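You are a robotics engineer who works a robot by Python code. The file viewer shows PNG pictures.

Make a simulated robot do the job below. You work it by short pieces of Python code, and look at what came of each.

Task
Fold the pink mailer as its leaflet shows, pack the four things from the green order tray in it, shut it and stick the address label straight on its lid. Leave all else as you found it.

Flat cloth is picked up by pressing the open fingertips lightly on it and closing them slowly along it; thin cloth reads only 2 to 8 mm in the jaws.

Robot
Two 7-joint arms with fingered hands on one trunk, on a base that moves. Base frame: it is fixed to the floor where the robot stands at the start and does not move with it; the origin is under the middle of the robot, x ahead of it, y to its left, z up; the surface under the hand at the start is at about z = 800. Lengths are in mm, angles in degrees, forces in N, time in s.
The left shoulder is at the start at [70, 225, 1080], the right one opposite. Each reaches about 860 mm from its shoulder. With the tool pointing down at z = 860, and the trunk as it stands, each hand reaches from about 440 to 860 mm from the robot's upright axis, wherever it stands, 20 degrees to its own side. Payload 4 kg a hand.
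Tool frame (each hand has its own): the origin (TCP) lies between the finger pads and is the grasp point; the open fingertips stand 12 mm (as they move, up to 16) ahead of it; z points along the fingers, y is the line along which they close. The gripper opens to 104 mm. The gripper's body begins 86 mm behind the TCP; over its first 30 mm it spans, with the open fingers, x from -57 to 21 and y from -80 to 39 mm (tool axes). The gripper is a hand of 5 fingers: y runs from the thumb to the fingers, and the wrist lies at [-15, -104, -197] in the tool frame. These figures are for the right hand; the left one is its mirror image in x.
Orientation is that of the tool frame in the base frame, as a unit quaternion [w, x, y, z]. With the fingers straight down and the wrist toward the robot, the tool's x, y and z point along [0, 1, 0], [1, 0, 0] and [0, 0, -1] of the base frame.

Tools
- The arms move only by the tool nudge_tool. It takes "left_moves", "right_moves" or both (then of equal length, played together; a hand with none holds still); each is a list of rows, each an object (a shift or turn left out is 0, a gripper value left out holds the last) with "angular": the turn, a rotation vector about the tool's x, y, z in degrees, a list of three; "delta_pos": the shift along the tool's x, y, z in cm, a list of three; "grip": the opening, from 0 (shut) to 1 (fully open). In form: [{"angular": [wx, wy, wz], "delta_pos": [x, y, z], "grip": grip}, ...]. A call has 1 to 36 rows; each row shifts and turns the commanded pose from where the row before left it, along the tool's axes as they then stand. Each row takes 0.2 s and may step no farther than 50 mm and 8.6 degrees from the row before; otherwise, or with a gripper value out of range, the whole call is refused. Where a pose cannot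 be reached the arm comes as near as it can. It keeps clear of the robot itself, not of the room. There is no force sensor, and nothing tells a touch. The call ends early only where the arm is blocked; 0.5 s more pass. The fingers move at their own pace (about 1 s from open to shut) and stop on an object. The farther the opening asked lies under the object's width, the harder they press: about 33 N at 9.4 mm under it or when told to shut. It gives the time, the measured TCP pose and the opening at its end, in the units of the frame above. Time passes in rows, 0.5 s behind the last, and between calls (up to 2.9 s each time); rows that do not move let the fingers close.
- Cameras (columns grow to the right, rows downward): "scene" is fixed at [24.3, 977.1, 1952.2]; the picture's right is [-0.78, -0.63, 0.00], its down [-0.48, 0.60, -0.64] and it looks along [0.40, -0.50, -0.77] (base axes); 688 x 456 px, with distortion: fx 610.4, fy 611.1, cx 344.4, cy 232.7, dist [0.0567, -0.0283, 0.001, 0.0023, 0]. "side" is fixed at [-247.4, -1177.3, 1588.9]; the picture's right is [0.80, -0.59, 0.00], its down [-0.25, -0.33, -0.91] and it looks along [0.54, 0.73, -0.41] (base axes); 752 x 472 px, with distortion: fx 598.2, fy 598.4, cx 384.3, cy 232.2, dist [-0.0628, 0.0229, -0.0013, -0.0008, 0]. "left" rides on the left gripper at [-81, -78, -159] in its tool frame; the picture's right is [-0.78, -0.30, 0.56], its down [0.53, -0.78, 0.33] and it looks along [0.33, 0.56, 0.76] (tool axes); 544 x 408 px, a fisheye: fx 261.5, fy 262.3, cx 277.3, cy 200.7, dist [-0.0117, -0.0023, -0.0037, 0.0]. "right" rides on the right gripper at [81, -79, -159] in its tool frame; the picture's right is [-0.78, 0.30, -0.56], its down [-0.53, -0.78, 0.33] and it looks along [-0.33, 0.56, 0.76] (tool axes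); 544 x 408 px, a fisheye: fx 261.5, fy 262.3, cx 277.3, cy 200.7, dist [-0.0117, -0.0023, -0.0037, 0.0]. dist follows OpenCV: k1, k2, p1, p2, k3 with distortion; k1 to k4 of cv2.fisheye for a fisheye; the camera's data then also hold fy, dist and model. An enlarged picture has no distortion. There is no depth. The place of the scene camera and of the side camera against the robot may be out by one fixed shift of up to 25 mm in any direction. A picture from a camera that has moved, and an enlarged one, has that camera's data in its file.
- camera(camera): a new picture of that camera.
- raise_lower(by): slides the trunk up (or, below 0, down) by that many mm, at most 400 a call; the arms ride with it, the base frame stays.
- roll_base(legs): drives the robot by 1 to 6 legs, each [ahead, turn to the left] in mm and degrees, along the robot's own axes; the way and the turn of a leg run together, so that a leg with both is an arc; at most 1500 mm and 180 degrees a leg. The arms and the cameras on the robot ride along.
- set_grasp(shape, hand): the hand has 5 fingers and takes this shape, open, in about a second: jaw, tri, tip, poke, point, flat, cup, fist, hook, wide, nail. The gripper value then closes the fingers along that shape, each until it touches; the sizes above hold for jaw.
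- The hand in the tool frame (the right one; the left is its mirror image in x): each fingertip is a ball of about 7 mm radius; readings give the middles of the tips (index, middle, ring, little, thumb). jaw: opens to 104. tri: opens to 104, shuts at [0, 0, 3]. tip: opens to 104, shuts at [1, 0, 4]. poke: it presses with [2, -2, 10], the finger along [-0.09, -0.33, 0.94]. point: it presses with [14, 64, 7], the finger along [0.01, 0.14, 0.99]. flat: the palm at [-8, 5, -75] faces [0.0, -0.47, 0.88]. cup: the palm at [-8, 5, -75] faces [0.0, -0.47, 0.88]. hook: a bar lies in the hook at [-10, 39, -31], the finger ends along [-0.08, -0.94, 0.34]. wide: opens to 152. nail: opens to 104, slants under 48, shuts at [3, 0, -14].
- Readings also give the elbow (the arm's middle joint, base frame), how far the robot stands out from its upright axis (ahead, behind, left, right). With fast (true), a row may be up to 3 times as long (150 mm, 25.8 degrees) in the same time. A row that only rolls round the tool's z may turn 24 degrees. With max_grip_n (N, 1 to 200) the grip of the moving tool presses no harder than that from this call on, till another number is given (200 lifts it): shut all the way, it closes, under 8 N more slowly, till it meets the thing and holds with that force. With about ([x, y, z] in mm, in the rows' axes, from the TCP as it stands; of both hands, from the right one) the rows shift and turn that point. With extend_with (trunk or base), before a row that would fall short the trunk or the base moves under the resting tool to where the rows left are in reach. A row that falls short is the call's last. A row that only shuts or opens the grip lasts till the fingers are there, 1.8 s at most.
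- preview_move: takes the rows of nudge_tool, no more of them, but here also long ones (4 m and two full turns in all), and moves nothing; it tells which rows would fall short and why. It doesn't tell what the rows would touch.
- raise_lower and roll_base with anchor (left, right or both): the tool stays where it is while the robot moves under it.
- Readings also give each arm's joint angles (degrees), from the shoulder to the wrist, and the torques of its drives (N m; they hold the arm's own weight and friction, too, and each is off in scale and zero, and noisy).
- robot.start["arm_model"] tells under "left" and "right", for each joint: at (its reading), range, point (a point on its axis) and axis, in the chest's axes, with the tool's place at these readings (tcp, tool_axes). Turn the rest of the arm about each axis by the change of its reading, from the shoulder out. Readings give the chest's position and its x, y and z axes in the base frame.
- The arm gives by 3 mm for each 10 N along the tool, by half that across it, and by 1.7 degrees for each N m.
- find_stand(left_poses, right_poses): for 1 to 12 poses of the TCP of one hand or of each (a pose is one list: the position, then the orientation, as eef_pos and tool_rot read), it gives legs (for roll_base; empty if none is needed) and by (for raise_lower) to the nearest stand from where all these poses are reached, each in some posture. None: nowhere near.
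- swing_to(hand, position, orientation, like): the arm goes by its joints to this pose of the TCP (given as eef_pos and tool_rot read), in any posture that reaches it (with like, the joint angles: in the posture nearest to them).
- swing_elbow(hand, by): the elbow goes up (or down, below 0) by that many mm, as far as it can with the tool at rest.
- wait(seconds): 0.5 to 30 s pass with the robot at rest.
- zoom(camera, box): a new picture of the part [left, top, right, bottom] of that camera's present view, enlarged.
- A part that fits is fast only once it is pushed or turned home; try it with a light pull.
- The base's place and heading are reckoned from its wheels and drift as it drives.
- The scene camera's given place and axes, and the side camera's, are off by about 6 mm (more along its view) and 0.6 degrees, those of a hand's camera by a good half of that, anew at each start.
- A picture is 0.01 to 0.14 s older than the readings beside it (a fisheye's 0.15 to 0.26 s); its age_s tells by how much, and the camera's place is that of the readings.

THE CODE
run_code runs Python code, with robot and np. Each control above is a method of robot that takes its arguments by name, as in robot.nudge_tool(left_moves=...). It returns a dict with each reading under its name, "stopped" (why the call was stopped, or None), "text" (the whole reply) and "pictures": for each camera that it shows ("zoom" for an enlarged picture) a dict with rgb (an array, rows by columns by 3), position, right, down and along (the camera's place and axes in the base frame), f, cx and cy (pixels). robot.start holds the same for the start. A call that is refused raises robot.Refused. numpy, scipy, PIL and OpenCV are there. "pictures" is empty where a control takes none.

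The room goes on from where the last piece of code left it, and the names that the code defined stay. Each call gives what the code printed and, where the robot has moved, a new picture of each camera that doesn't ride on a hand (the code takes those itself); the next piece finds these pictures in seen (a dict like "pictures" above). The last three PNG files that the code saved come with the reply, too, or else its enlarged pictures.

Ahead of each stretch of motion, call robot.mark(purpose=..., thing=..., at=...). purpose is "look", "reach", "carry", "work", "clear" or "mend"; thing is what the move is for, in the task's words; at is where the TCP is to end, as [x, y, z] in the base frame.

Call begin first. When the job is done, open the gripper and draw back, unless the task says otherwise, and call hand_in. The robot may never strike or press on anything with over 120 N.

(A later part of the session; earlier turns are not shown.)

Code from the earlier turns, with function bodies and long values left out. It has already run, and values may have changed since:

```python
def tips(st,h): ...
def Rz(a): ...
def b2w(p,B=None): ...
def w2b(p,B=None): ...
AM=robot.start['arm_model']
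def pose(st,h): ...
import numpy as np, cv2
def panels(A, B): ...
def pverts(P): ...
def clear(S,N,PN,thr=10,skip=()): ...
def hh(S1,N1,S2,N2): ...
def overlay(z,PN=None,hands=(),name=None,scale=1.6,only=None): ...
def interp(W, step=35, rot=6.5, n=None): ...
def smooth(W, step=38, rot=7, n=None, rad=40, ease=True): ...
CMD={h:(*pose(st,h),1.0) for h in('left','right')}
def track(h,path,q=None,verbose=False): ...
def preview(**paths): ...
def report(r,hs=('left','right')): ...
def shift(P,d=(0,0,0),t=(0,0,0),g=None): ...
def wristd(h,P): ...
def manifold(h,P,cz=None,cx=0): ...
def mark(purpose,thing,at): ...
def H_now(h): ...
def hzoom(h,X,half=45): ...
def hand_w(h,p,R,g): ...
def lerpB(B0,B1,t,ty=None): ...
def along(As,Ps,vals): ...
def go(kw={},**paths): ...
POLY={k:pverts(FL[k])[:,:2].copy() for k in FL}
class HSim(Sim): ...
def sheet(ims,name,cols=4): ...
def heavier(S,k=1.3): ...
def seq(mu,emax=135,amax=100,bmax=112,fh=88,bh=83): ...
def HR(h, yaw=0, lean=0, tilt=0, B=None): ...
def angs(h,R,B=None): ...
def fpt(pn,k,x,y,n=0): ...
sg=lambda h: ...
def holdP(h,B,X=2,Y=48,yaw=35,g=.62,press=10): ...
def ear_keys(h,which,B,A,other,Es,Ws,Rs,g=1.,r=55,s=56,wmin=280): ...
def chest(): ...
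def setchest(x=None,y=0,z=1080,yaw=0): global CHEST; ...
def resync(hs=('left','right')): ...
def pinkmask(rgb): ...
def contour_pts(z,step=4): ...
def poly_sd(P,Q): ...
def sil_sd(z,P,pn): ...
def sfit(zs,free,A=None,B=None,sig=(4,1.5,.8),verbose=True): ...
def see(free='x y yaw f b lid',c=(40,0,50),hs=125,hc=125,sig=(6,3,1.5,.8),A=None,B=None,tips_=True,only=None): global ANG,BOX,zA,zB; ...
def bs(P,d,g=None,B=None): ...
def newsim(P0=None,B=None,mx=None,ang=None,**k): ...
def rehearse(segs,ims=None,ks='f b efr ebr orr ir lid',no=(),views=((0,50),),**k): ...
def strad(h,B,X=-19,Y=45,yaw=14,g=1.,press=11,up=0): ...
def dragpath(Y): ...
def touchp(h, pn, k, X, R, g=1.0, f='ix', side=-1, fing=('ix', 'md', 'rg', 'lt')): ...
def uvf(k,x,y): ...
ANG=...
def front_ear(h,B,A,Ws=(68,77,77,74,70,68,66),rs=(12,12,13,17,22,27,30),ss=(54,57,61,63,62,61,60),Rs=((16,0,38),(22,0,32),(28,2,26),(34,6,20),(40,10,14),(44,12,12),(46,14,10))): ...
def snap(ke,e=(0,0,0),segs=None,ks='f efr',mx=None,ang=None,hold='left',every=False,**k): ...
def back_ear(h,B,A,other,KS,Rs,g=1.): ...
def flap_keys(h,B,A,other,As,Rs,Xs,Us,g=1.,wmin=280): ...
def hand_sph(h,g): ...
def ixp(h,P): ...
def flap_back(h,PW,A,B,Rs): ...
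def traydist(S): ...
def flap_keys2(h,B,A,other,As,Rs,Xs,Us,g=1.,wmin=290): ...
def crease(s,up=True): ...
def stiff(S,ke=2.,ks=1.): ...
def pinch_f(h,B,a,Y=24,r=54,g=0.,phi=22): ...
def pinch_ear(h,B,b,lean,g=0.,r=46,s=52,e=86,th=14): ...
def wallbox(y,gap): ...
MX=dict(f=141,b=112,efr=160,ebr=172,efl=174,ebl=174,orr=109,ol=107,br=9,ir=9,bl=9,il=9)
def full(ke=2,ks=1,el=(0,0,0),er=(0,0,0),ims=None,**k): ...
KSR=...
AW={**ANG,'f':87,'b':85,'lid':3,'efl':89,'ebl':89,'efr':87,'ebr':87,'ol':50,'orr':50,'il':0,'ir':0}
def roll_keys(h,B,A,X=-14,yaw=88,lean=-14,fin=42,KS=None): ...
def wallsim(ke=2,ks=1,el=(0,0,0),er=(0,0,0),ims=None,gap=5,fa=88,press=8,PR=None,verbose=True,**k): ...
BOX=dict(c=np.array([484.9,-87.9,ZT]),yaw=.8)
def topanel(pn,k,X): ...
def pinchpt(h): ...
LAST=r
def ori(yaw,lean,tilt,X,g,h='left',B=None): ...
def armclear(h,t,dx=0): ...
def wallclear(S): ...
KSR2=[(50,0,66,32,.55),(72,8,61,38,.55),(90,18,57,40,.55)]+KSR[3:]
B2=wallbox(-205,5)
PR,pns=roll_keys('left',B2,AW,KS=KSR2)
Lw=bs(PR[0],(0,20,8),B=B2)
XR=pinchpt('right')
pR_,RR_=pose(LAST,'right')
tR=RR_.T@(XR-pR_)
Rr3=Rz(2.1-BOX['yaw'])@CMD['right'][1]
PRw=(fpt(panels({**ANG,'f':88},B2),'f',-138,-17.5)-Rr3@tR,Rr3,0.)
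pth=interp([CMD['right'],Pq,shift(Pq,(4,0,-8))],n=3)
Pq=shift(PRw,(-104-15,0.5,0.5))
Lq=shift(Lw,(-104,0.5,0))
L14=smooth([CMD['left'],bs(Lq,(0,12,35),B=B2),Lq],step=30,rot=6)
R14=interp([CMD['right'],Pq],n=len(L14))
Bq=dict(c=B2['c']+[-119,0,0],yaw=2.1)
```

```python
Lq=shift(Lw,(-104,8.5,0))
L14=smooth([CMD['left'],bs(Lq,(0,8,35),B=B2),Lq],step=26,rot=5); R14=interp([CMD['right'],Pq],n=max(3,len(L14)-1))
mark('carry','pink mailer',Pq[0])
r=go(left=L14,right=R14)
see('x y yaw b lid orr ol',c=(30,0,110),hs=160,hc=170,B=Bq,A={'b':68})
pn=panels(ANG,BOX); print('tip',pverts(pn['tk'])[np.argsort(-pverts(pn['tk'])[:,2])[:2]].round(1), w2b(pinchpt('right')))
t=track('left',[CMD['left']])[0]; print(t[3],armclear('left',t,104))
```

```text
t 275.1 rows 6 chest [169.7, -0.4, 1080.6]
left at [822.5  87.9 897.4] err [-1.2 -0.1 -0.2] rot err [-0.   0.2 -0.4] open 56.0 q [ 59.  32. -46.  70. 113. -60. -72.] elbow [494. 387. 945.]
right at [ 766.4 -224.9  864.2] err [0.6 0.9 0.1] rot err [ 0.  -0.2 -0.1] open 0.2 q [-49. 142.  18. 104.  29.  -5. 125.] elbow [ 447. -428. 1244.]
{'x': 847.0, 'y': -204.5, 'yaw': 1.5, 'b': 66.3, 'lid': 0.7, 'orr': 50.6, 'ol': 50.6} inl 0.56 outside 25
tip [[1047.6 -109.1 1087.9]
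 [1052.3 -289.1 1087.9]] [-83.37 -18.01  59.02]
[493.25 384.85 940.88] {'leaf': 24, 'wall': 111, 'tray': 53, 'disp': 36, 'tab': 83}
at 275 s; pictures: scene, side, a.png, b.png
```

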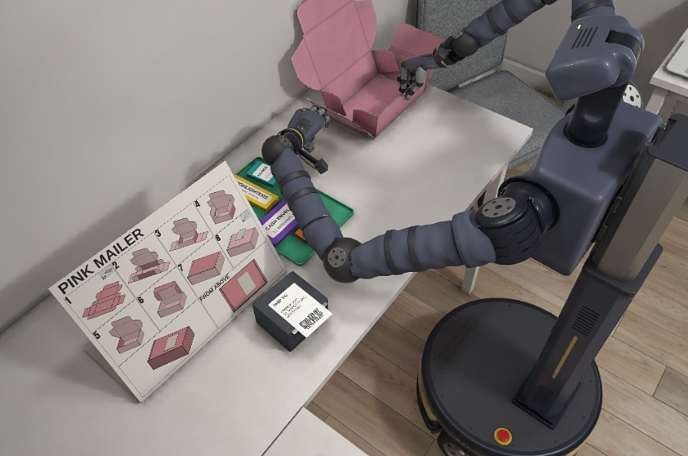

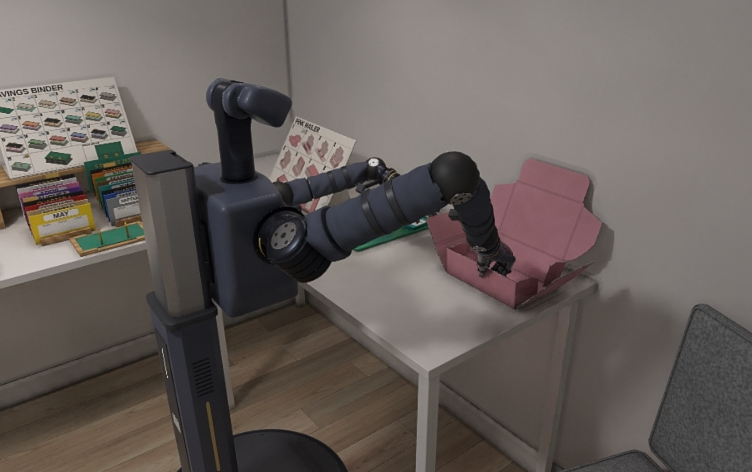

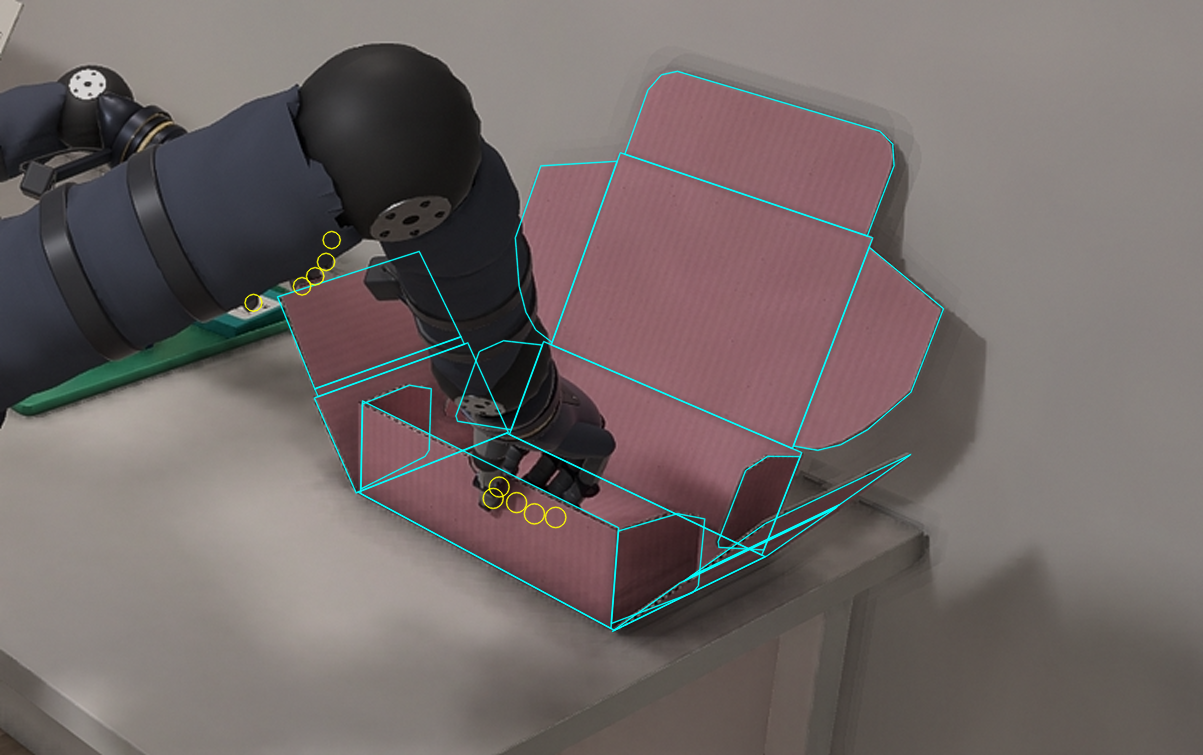

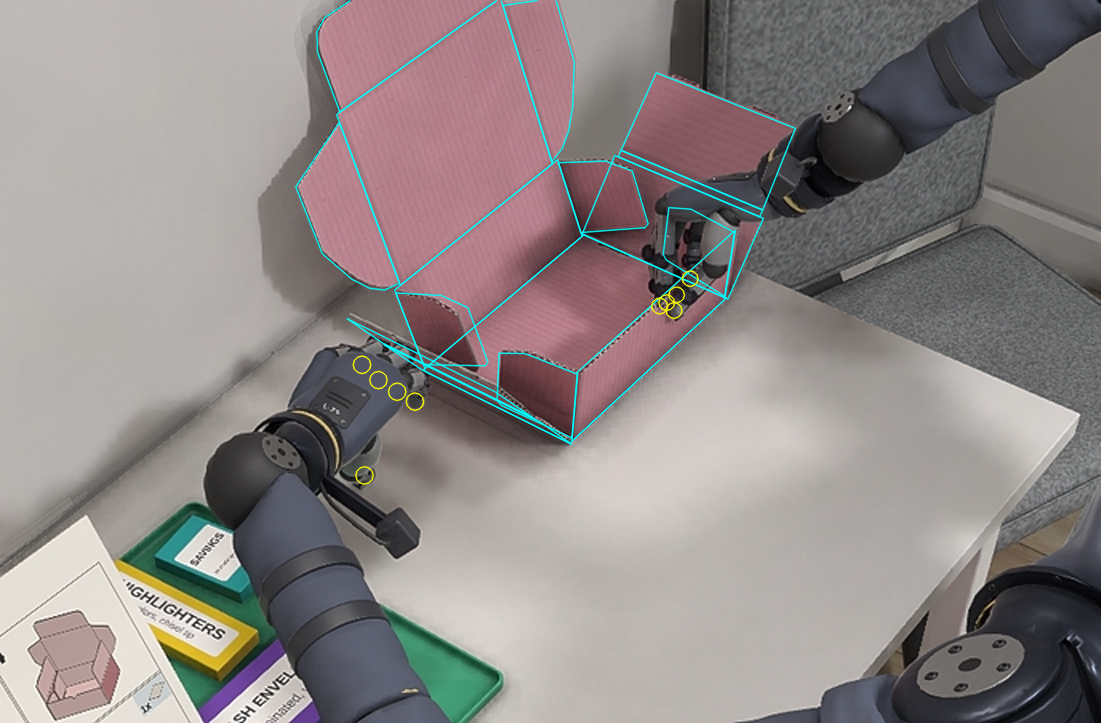

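```python
mark('carry','pink mailer',CMD['right'][0]+[104,-.5,0])
r=robot.roll_base(legs=[[104,0]]); LAST=r; print(r['stopped']); print([l for l in r['text'].split('\n') if l.startswith(('robot','time','chest pos'))])
resync(); report(r)
Bn=dict(c=BOX['c']+[102,-.5,0],yaw=BOX['yaw'])
see('x y yaw b lid orr ol',c=(0,20,90),hs=130,hc=150,B=Bn,A={'b':84,'ebl':87})
pn=panels(ANG,BOX); print('tip',pverts(pn['tk'])[np.argsort(-pverts(pn['tk'])[:,2])[:2]].round(1), w2b(pinchpt('right')))
```

```text
None
['time: 276.6', 'robot x, y, heading: [272.6, 2.3, -0.2]', 'chest position: [275.4, -0.4, 1082.5]']
left sync [-1.3 -1.5  0.3]
right sync [-2.  -1.3 -0.1]
left at [930.   88.2 897. ] err [ 1.3  1.5 -0.3] rot err [0. 0. 0.] open 56.0 q [ 59.  32. -46.  70. 113. -60. -72.] elbow [600. 386. 944.]
right at [ 873.  -225.6  863.4] err [2.  1.3 0.1] rot err [0. 0. 0.] open 0.2 q [-48. 142.  18. 104.  30.  -4. 125.] elbow [ 552. -426. 1241.]
{'x': 951.9, 'y': -203.7, 'yaw': 1.7, 'b': 83.8, 'lid': 3.9, 'orr': 50.5, 'ol': 51.5} inl 0.53 outside 15
tip [[1047.6 -110.8 1112.3]
 [1053.1 -290.7 1112.3]] [-81.78 -19.19  58.24]
at 277 s; pictures: scene, side, a.png, b.png
```

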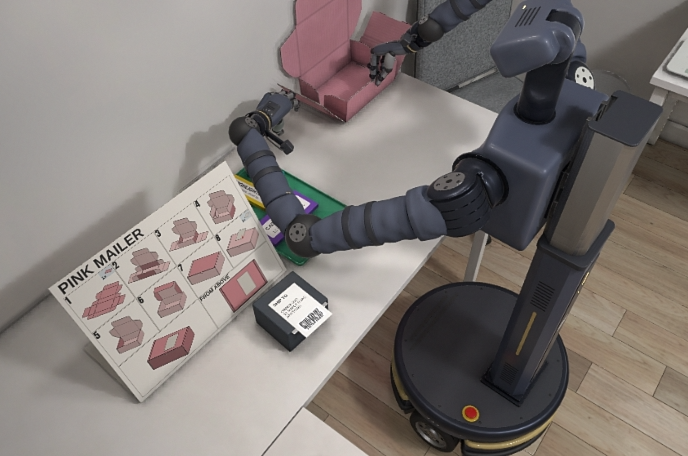

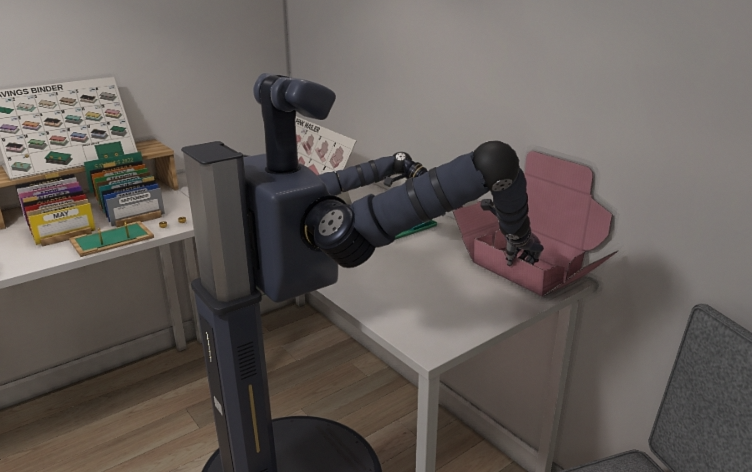

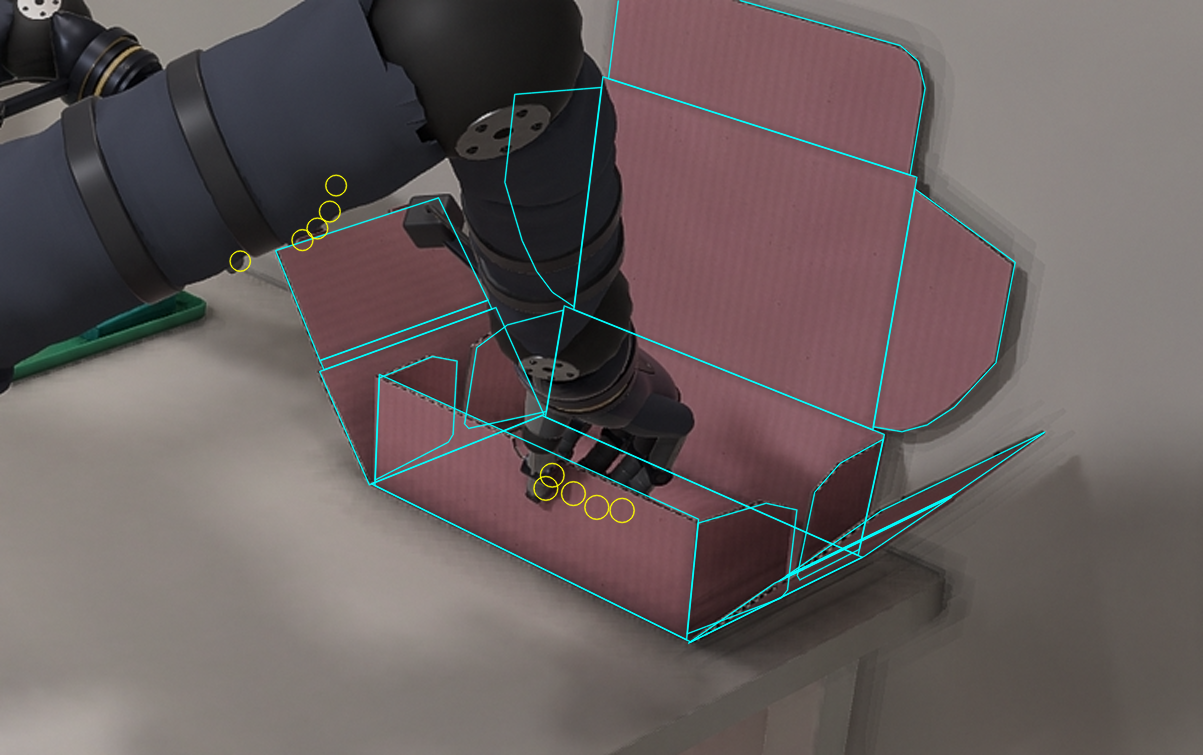

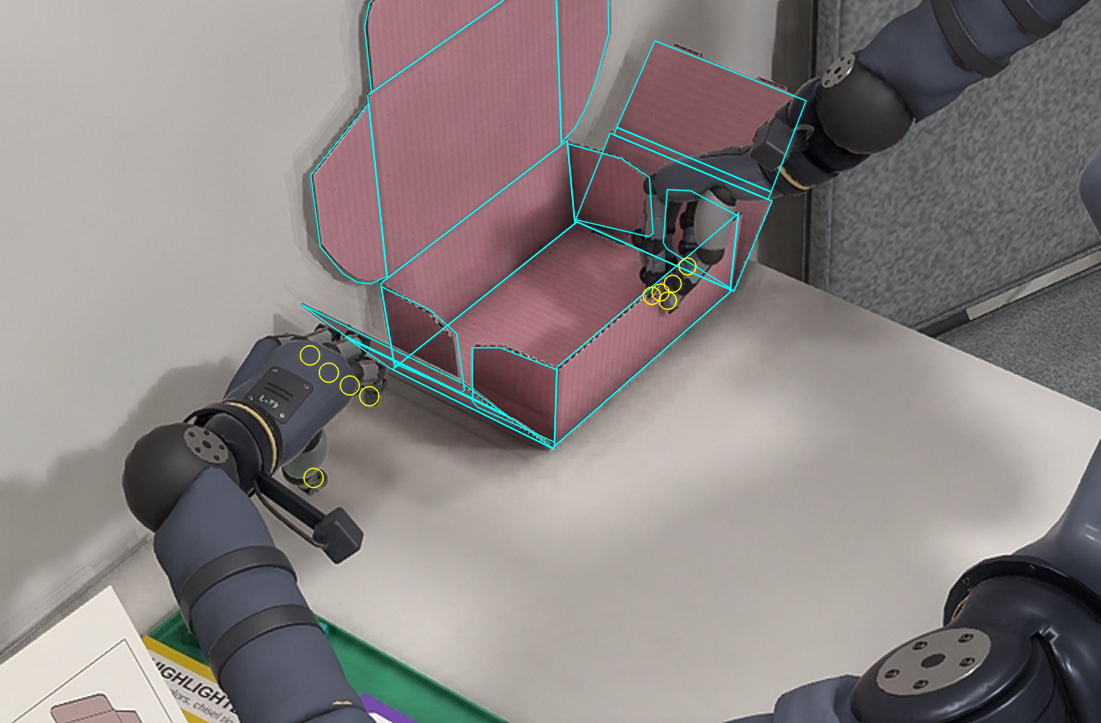

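```python
print(np.round(POLY['il'],1) if 'il' in POLY else POLY.keys())
Ra_=bs(CMD['right'],(12,0,0)); Rb_=bs(Ra_,(-1.5,0,-7))
Bp=dict(c=BOX['c']+[11,.3,0],yaw=1.9)
PR,pns=roll_keys('left',Bp,AW,KS=KSR2); Lw=bs(PR[0],(0,14,4),B=Bp)
print(Lw[0]-CMD['left'][0])
rp=preview(left=interp([CMD['left'],Lw],n=3),right=[Ra_,Ra_,Rb_])
mark('work','front and back walls of the pink mailer',Rb_[0])
r=go(left=interp([CMD['left'],Lw],n=3),right=[Ra_,Ra_,Rb_])
see('x y yaw b lid orr ol',c=(0,20,90),hs=130,hc=150,B=Bp,A={'b':86})
pn=panels(ANG,BOX); print('tip',pverts(pn['tk'])[np.argsort(-pverts(pn['tk'])[:,2])[:2]].round(1), w2b(pinchpt('right')))
```

```text
[[-79.  210.5]
 [ 79.  210.5]
 [ 76.  287. ]
 [-76.  287. ]]
[ -1.8  -10.88  -3.69]
every row is in reach
t 278.2 rows 3 chest [273.0, 1.0, 1081.2]
left at [927.2  75.7 893.6] err [ 0.3 -0.1 -0. ] rot err [ 0.2 -0.2 -0. ] open 56.0 q [ 59.  31. -46.  71. 112. -58. -72.] elbow [601. 381. 942.]
right at [ 883.2 -225.4  862.1] err [1.7 1.2 5.8] rot err [ 0.1 -0.5  0.2] open 0.2 q [-50. 143.  19. 101.  30.  -3. 125.] elbow [ 562. -421. 1236.]
{'x': 960.9, 'y': -202.8, 'yaw': 1.9, 'b': 86.2, 'lid': 3.0, 'orr': 50.3, 'ol': 51.3} inl 0.52 outside 15
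tip [[1047.  -109.9 1112.7]
 [1053.  -289.8 1112.7]] [-80.64 -19.64  56.92]
at 278 s; pictures: scene, side, a.png, b.png
```

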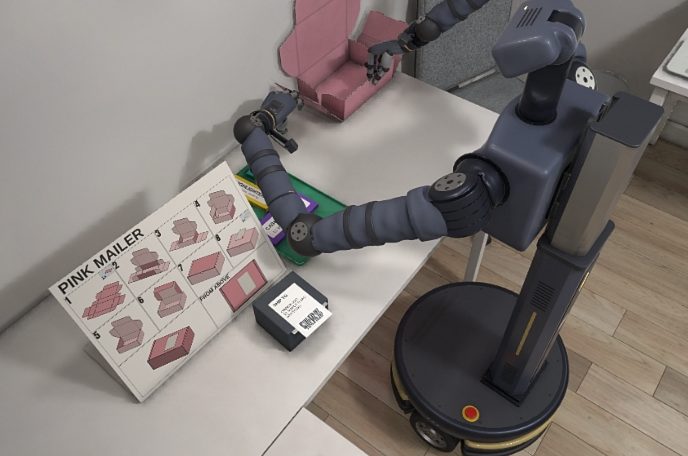

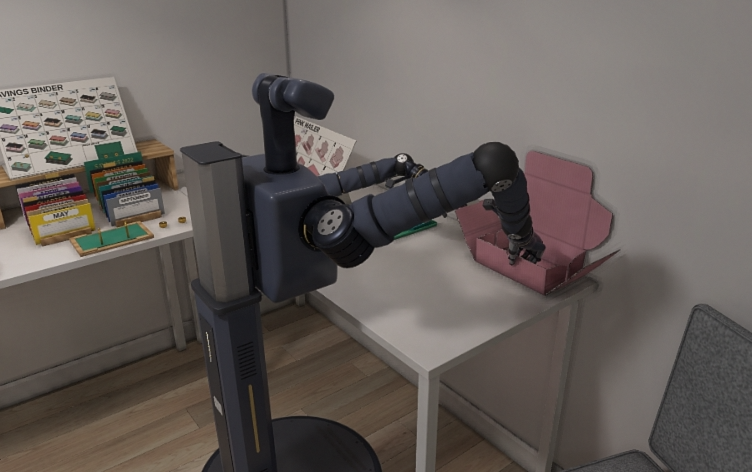

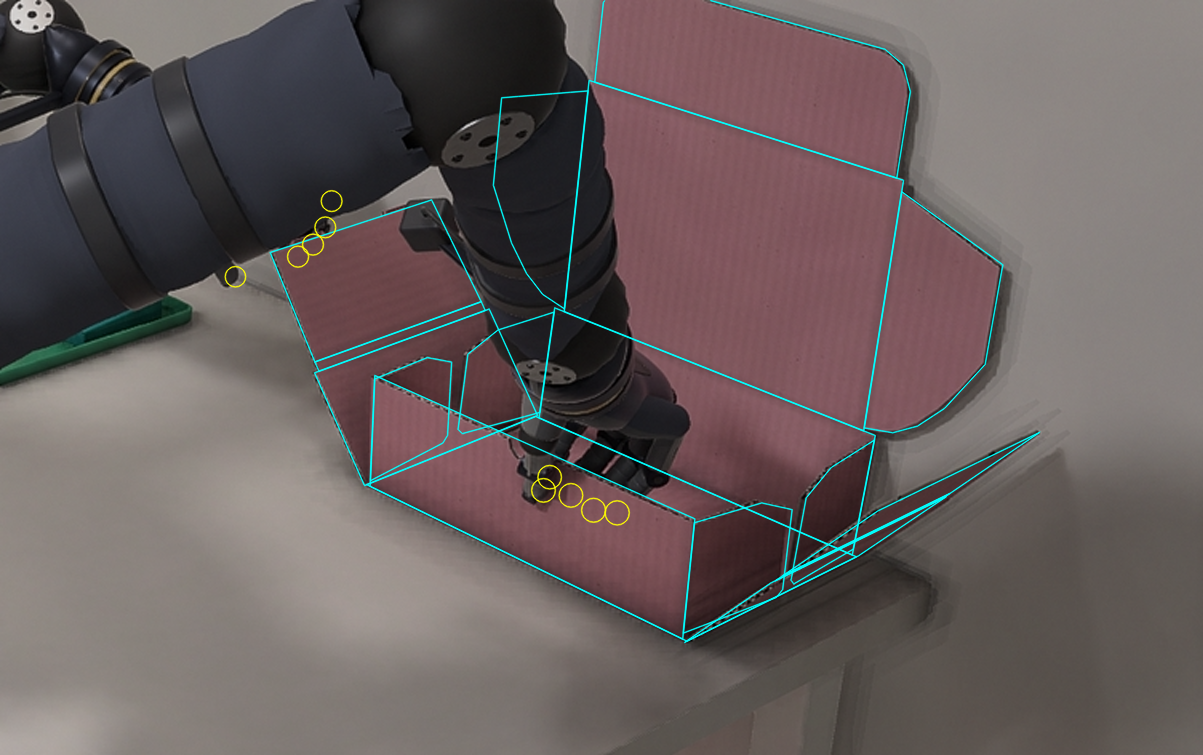

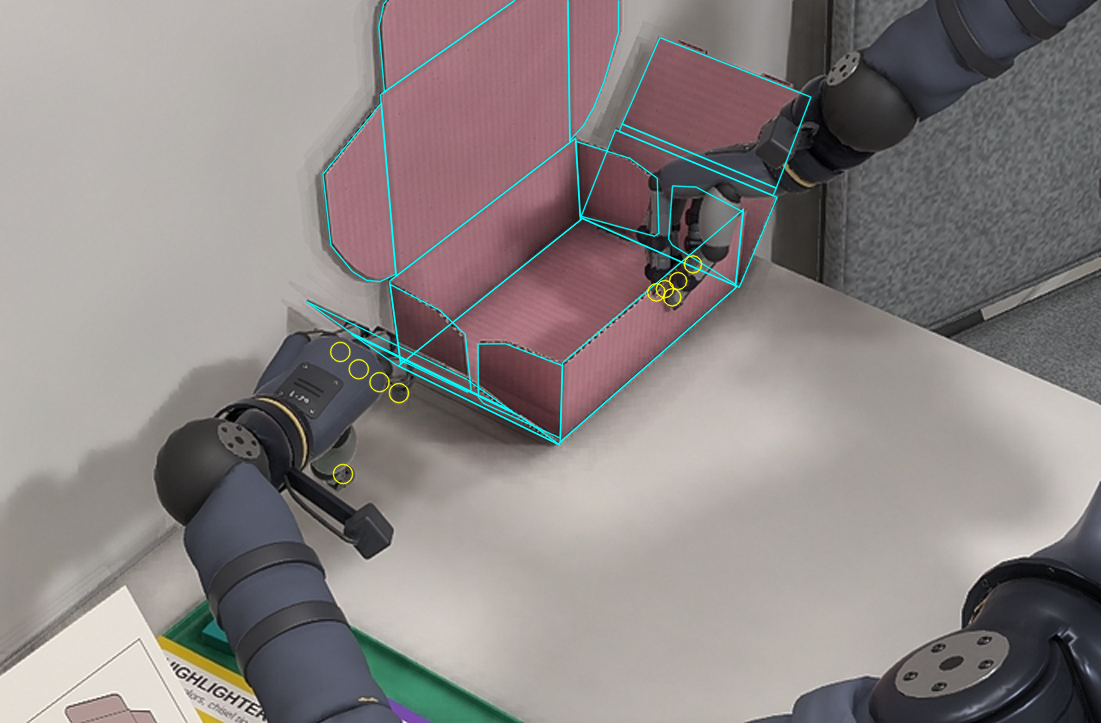

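```python
ANG.update(f=89,efl=87,efr=84,ebl=87,ebr=86)
AW={**ANG,'efl':89,'ebl':89}
PR,pns=roll_keys('left',BOX,AW,KS=KSR2)
SRn=H_now('right')
for P,pn_,t in zip(PR,pns,track('left',interp([PR[0]]+PR,n=3))[2::3]):
    S,N=hand_w('left',*P); print(w2b(P[0]).round(),angs('left',P[1]),P[2],clear(S,N,pn_,6),hh(S,N,SRn,['o']*len(SRn)),wallclear(S),int(wristd('left',P)),t[0].round(),armclear('left',t))
def rollsim(ke=2,ks=1,el=(0,0,0),ims=None,PR=PR,verbose=True,gm=12,**k):
    Q=CMD['right']; S=stiff(newsim(P0=dict(left=CMD['left'],right=shift(Q,(0,0,6),g=.1)),B=BOX,mx=MX,err=dict(left=el),**k),ke,ks); ks_='f b efl ebl ol bl il lid'
    S.gmax['left']=gm; S.gmax['right']=15
    def st(nm,show=True,**p):
        S.run(**p)
        if verbose or show==2: print(nm,S.line(ks_,no=('R.thT>f','R.ixT>f','R.mdT>f','R.rgT>f')))
        if ims is not None: ims.append(S.draw(0,12,c=b2w([0,80,80]),sc=1.5))
    S.run(right=[shift(Q,(0,0,6))]); st('press',right=[bs(Q,(-1.5,0,0))]*2)
    for i in range(len(PR)): st(str(KSR2[i][:2]) if i<len(KSR2) else 'shut',show=2 if i==len(PR)-1 else 1,left=interp([S.cmd['left'],PR[i]],n=2)+([PR[i]]*3 if i==len(PR)-1 else []))
    return S
ims=[]; S=rollsim(ims=ims); sheet(ims,'a.png')
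```

```text
[-27. 266.  88.] [ 88 -14  32] 0.55 ['il:md -0'] 239(ixT-o) 72 542 [ 57.  28. -43.  72. 107. -59. -70.] {'leaf': 38, 'wall': 114, 'tray': 42, 'disp': 41, 'tab': 72}
[-27. 201. 120.] [ 88 -14  38] 0.55 ['il:ixT 0'] 182(ixT-o) 72 542 [ 57.  21. -40.  72. 103. -56. -66.] {'leaf': 68, 'wall': 115, 'tray': 31, 'disp': 73, 'tab': 64}
[-27. 146. 122.] [ 88 -14  40] 0.55 ['il:ixT 0'] 131(ixT-o) 72 549 [ 57.  14. -40.  69.  99. -52. -65.] {'leaf': 88, 'wall': 115, 'tray': 25, 'disp': 108, 'tab': 59}
[-27. 125. 116.] [ 88 -14  34] 0.55 ['il:ixT 0'] 108(ixT-o) 72 554 [ 60.  12. -44.  68.  93. -53. -60.] {'leaf': 98, 'wall': 115, 'tray': 40, 'disp': 126, 'tab': 74}
[-27. 110. 104.] [ 88 -14  26] 0.55 ['il:ixT -0'] 87(ixT-o) 72 561 [ 64.   9. -49.  65.  88. -55. -55.] {'leaf': 109, 'wall': 114, 'tray': 60, 'disp': 146, 'tab': 94}
[-27. 101.  87.] [ 88 -14  19] 0.52 ['efl:thT 1', 'ol:thT -1', 'brl:thT 1', 'il:ixT -0'] 76(ixT-o) 72 570 [ 68.   7. -54.  62.  85. -56. -52.] {'leaf': 122, 'wall': 114, 'tray': 75, 'disp': 165, 'tab': 109}
[-27. 100.  70.] [ 88 -14  12] 0.47 ['efl:thT -1', 'ol:thT -3', 'il:ixT -0'] 72(ix-o) 72 577 [ 71.   5. -59.  59.  82. -58. -49.] {'leaf': 133, 'wall': 113, 'tray': 90, 'disp': 182, 'tab': 124}
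[-27. 105.  55.] [ 88 -14   6] 0.38 ['efl:thT -0', 'ol:thT -2', 'il:ixT -0'] 70(md-o) 72 583 [ 73.   4. -63.  56.  81. -60. -48.] {'leaf': 141, 'wall': 112, 'tray': 101, 'disp': 194, 'tab': 135}
[-26. 111.  46.] [ 88 -14   2] 0.25 ['efl:thT -0', 'ol:thT -2', 'il:ixT 0'] 74(md-o) 72 586 [ 74.   3. -66.  55.  81. -61. -48.] {'leaf': 145, 'wall': 112, 'tray': 108, 'disp': 201, 'tab': 142}
[-26. 122.  45.] [ 88 -14   0] 0.0 ['efl:thT -2', 'ebl:ltT 1', 'ol:thT -4', 'brl:ltT 3', 'il:mdT -5'] 87(md-o) 71 585 [ 75.   4. -68.  55.  81. -62. -47.] {'leaf': 141, 'wall': 111, 'tray': 113, 'disp': 198, 'tab': 147}
press f 84 b 86 efl 87 ebl 87 ol 51 bl -0 il -0 lid 4 | B [ 964 -203    0] y2.1 t[0 0] | R.ltT>f 0.3
(50, 0) f 83 b 86 efl 87 ebl 87 ol 51 bl -0 il -0 lid 4 | B [ 964 -203    0] y2.1 t[0 0] | 
(72, 8) f 83 b 86 efl 87 ebl 87 ol 73 bl 3 il 3 lid 4 | B [ 964 -203    0] y2.1 t[0 0] | L.md>il 0.4 L.ixT>il 0.5
(90, 18) f 83 b 86 efl 90 ebl 90 ol 90 bl 8 il 8 lid 4 | B [ 964 -203    0] y2.1 t[0 0] | L.ixT>il 1.0
(90, 42) f 83 b 86 efl 90 ebl 90 ol 90 bl 20 il 19 lid 4 | B [ 964 -203    0] y2.1 t[0 0] | L.ixT>il 2.5
(90, 66) f 83 b 86 efl 91 ebl 90 ol 90 bl 32 il 31 lid 4 | B [ 964 -203    0] y2.1 t[0 0] | L.ixT>il 2.6
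(90, 90) f 83 b 86 efl 91 ebl 90 ol 90 bl 44 il 43 lid 4 | B [ 964 -203    0] y2.1 t[0 0] | L.ixT>il 2.6
(90, 112) f 83 b 86 efl 91 ebl 90 ol 90 bl 55 il 54 lid 4 | B [ 964 -203    0] y2.1 t[0 0] | L.ixT>il 2.8 L.thT>ol 4.0
(90, 135) f 83 b 86 efl 92 ebl 90 ol 90 bl 67 il 66 lid 4 | B [ 964 -203    0] y2.1 t[0 0] | L.thT>ol 4.8 L.ixT>il 2.9
(90, 155) f 84 b 86 efl 92 ebl 90 ol 90 bl 76 il 77 lid 4 | B [ 964 -203    0] y2.1 t[0 0] | L.thT>ol 4.4 L.ixT>il 3.2
shut f 85 b 85 efl 89 ebl 89 ol 87 bl 92 il 90 lid 5 | B [ 963 -202    0] y2.1 t[0 0] | L.thT>ol 15.7 L.ixT>il 7.5 L.mdT>il 6.5 R.ltT>f 0.3 L.rgT>il 4.7 L.ltT>il 3.2
at 278 s; pictures: a.png
```

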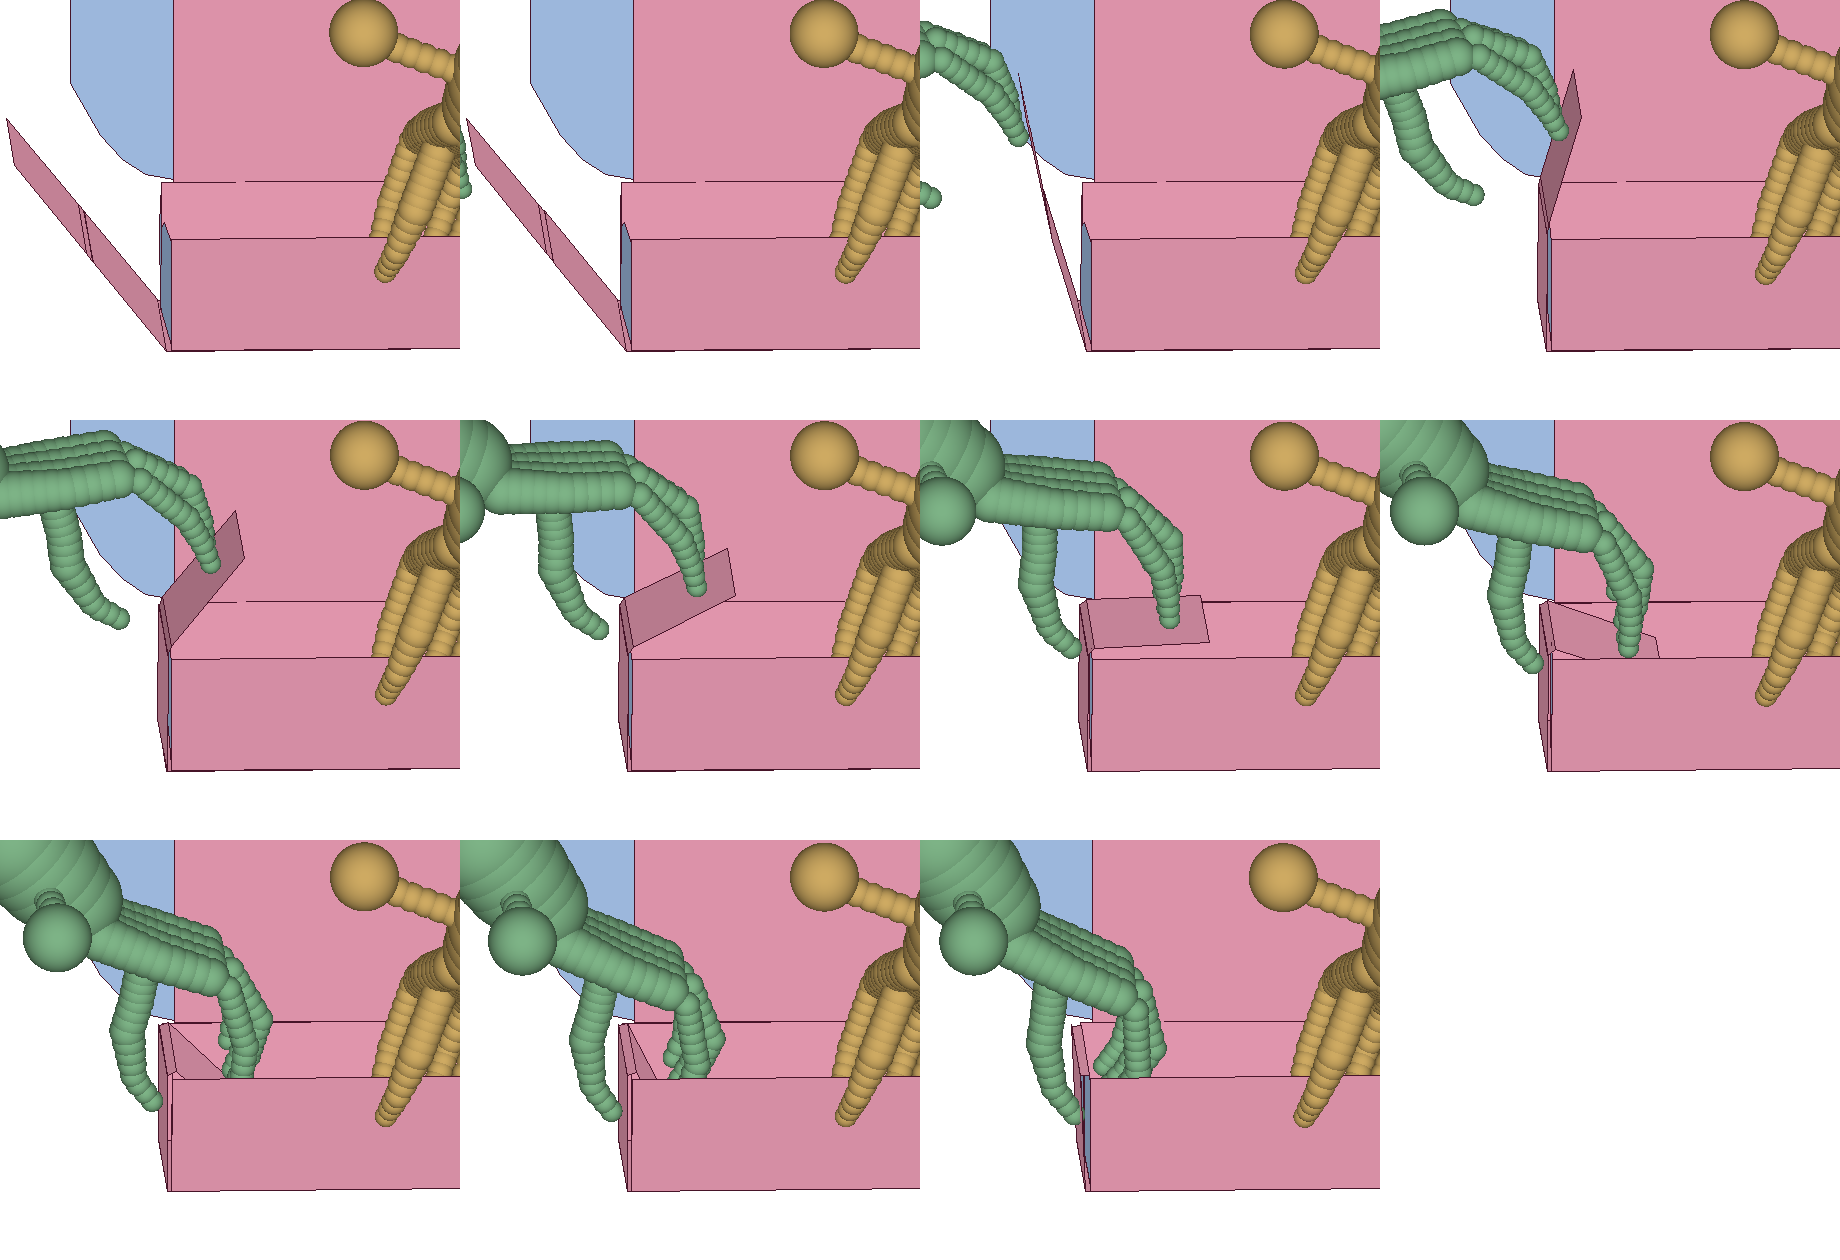

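```python
Ks=np.arange(len(PR)); 
L15=[PR[0]]+along(Ks[:9],PR[:9],[.4,.8,1.2,1.6,2,2.5,3,3.5,4])
Rc_=bs(CMD['right'],(-1.5,0,0))
mark('work','left side wall of the pink mailer',L15[-1][0])
r=go(left=L15,right=[Rc_],kw=dict(max_grip_n=15))
ANG.update(ol=90,il=66,efl=90,ebl=90)
see('x y yaw b lid',c=(0,60,70),hs=100,hc=100)
z=hzoom('left',b2w([-30,110,70]),120); overlay(z,None,[],'c.png')
```

```text
t 280.8 rows 10 chest [272.8, 1.0, 1081.7]
left at [931.2 -93.2 907. ] err [0.7 0.7 1.2] rot err [-0.4 -0.4 -0.1] open 58.1 q [ 69.  13. -59.  65.  98. -48. -56.] elbow [652. 283. 978.]
right at [ 881.  -225.9  862.2] err [1.  0.7 5.9] rot err [-0.1 -0.5  0.2] open 0.2 q [-50. 143.  19. 102.  30.  -4. 125.] elbow [ 559. -420. 1237.]
{'x': 960.7, 'y': -203.1, 'yaw': 2.0, 'b': 86.7, 'lid': 2.3} inl 0.40 outside 7
at 281 s; pictures: scene, side, a.png, b.png, c.png
```

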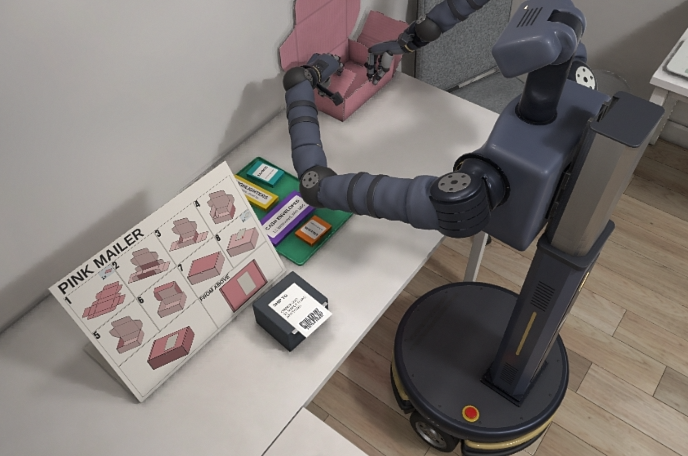

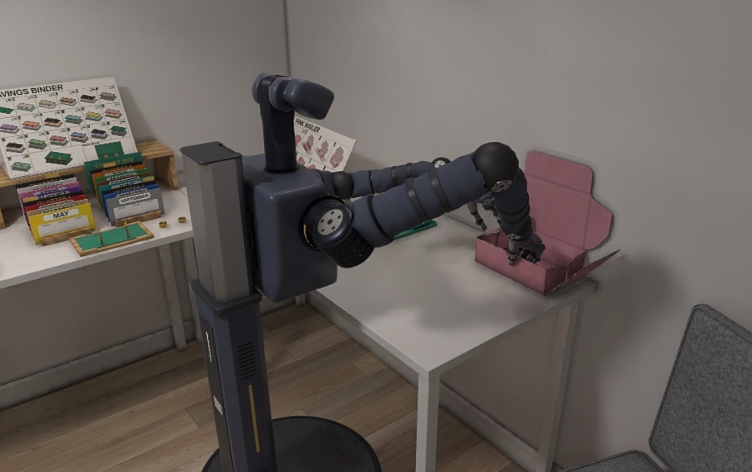

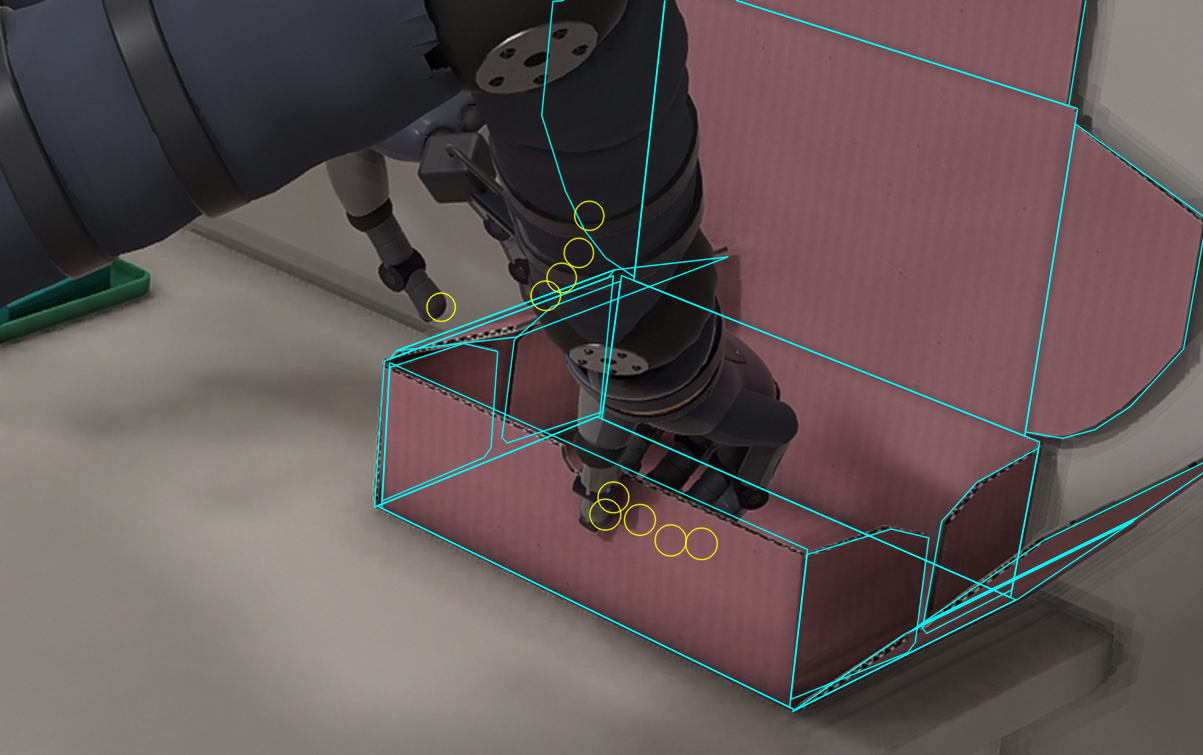

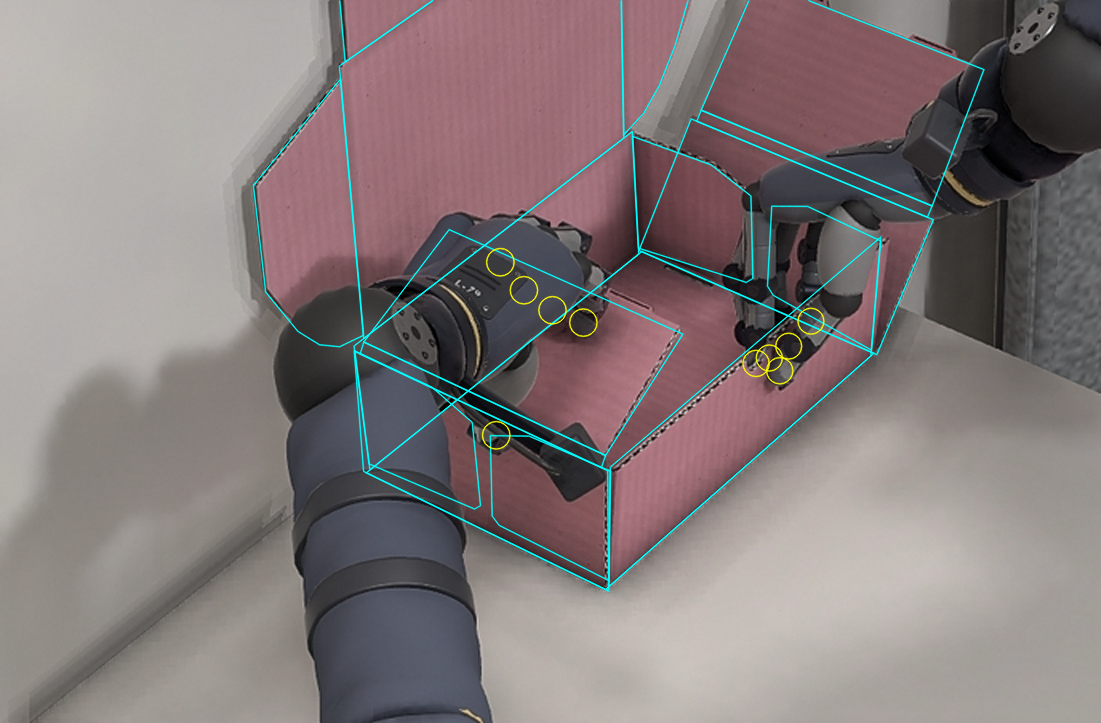

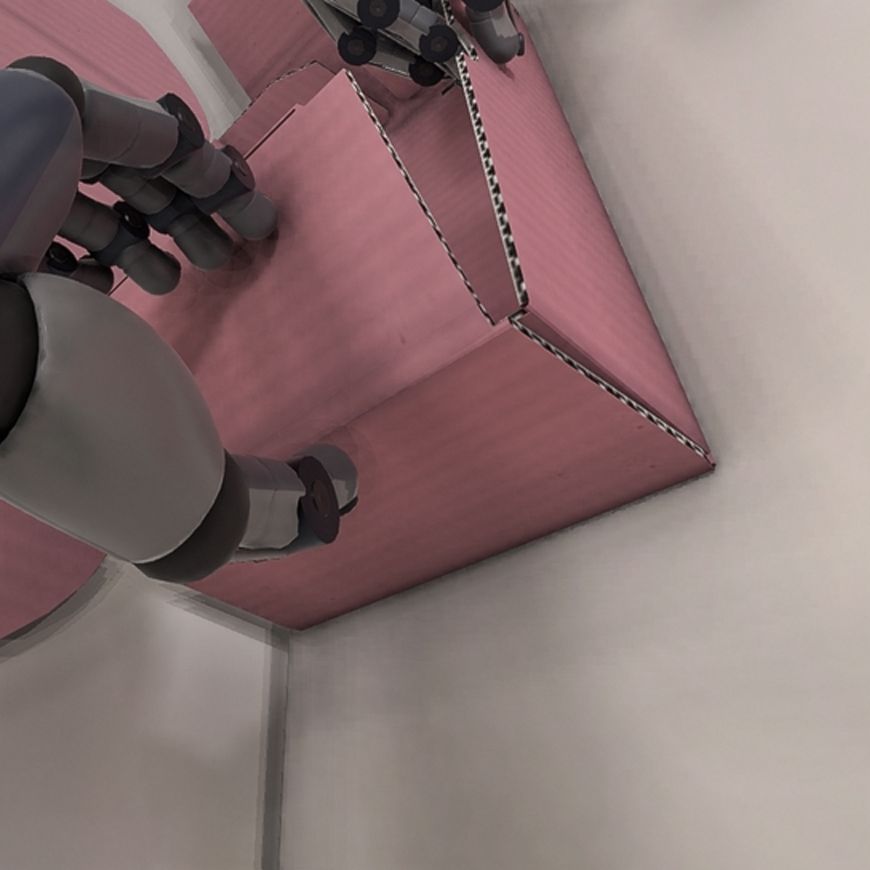

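```python
L16=along(Ks[:9],PR[:9],[4.5,5,5.5,6,6.5,7,7.5,8])
mark('work','left inner wall of the pink mailer',L16[-1][0])
r=go(left=L16)
ANG.update(il=155)
see('x y yaw b lid',c=(0,60,70),hs=100,hc=100)
z=hzoom('left',b2w([-45,110,50]),100); overlay(z,None,[],'c.png'); print(w2b(tips(LAST,'left')))
```

```text
t 282.9 rows 8 chest [272.6, 1.3, 1081.7]
left at [930.8 -88.6 851.6] err [-0.1  3.9  4. ] rot err [ 0.1 -0.2  0.1] open 27.8 q [ 77.   5. -72.  55.  86. -58. -47.] elbow [ 668.  235. 1012.]
right at [ 880.7 -225.9  862.2] err [0.7 0.7 5.9] rot err [-0.1 -0.5  0.2] open 0.2 q [-50. 143.  19. 102.  30.  -4. 125.] elbow [ 559. -420. 1237.]
{'x': 960.8, 'y': -203.0, 'yaw': 2.0, 'b': 86.7, 'lid': 2.3} inl 0.42 outside 8
[[-30.59  97.5   46.38]
 [-14.68  97.69  50.  ]
 [  0.99  98.    57.38]
 [ 13.4   97.26  72.93]
 [-25.48 129.99  48.66]]
at 283 s; pictures: scene, side, a.png, b.png, c.png
```

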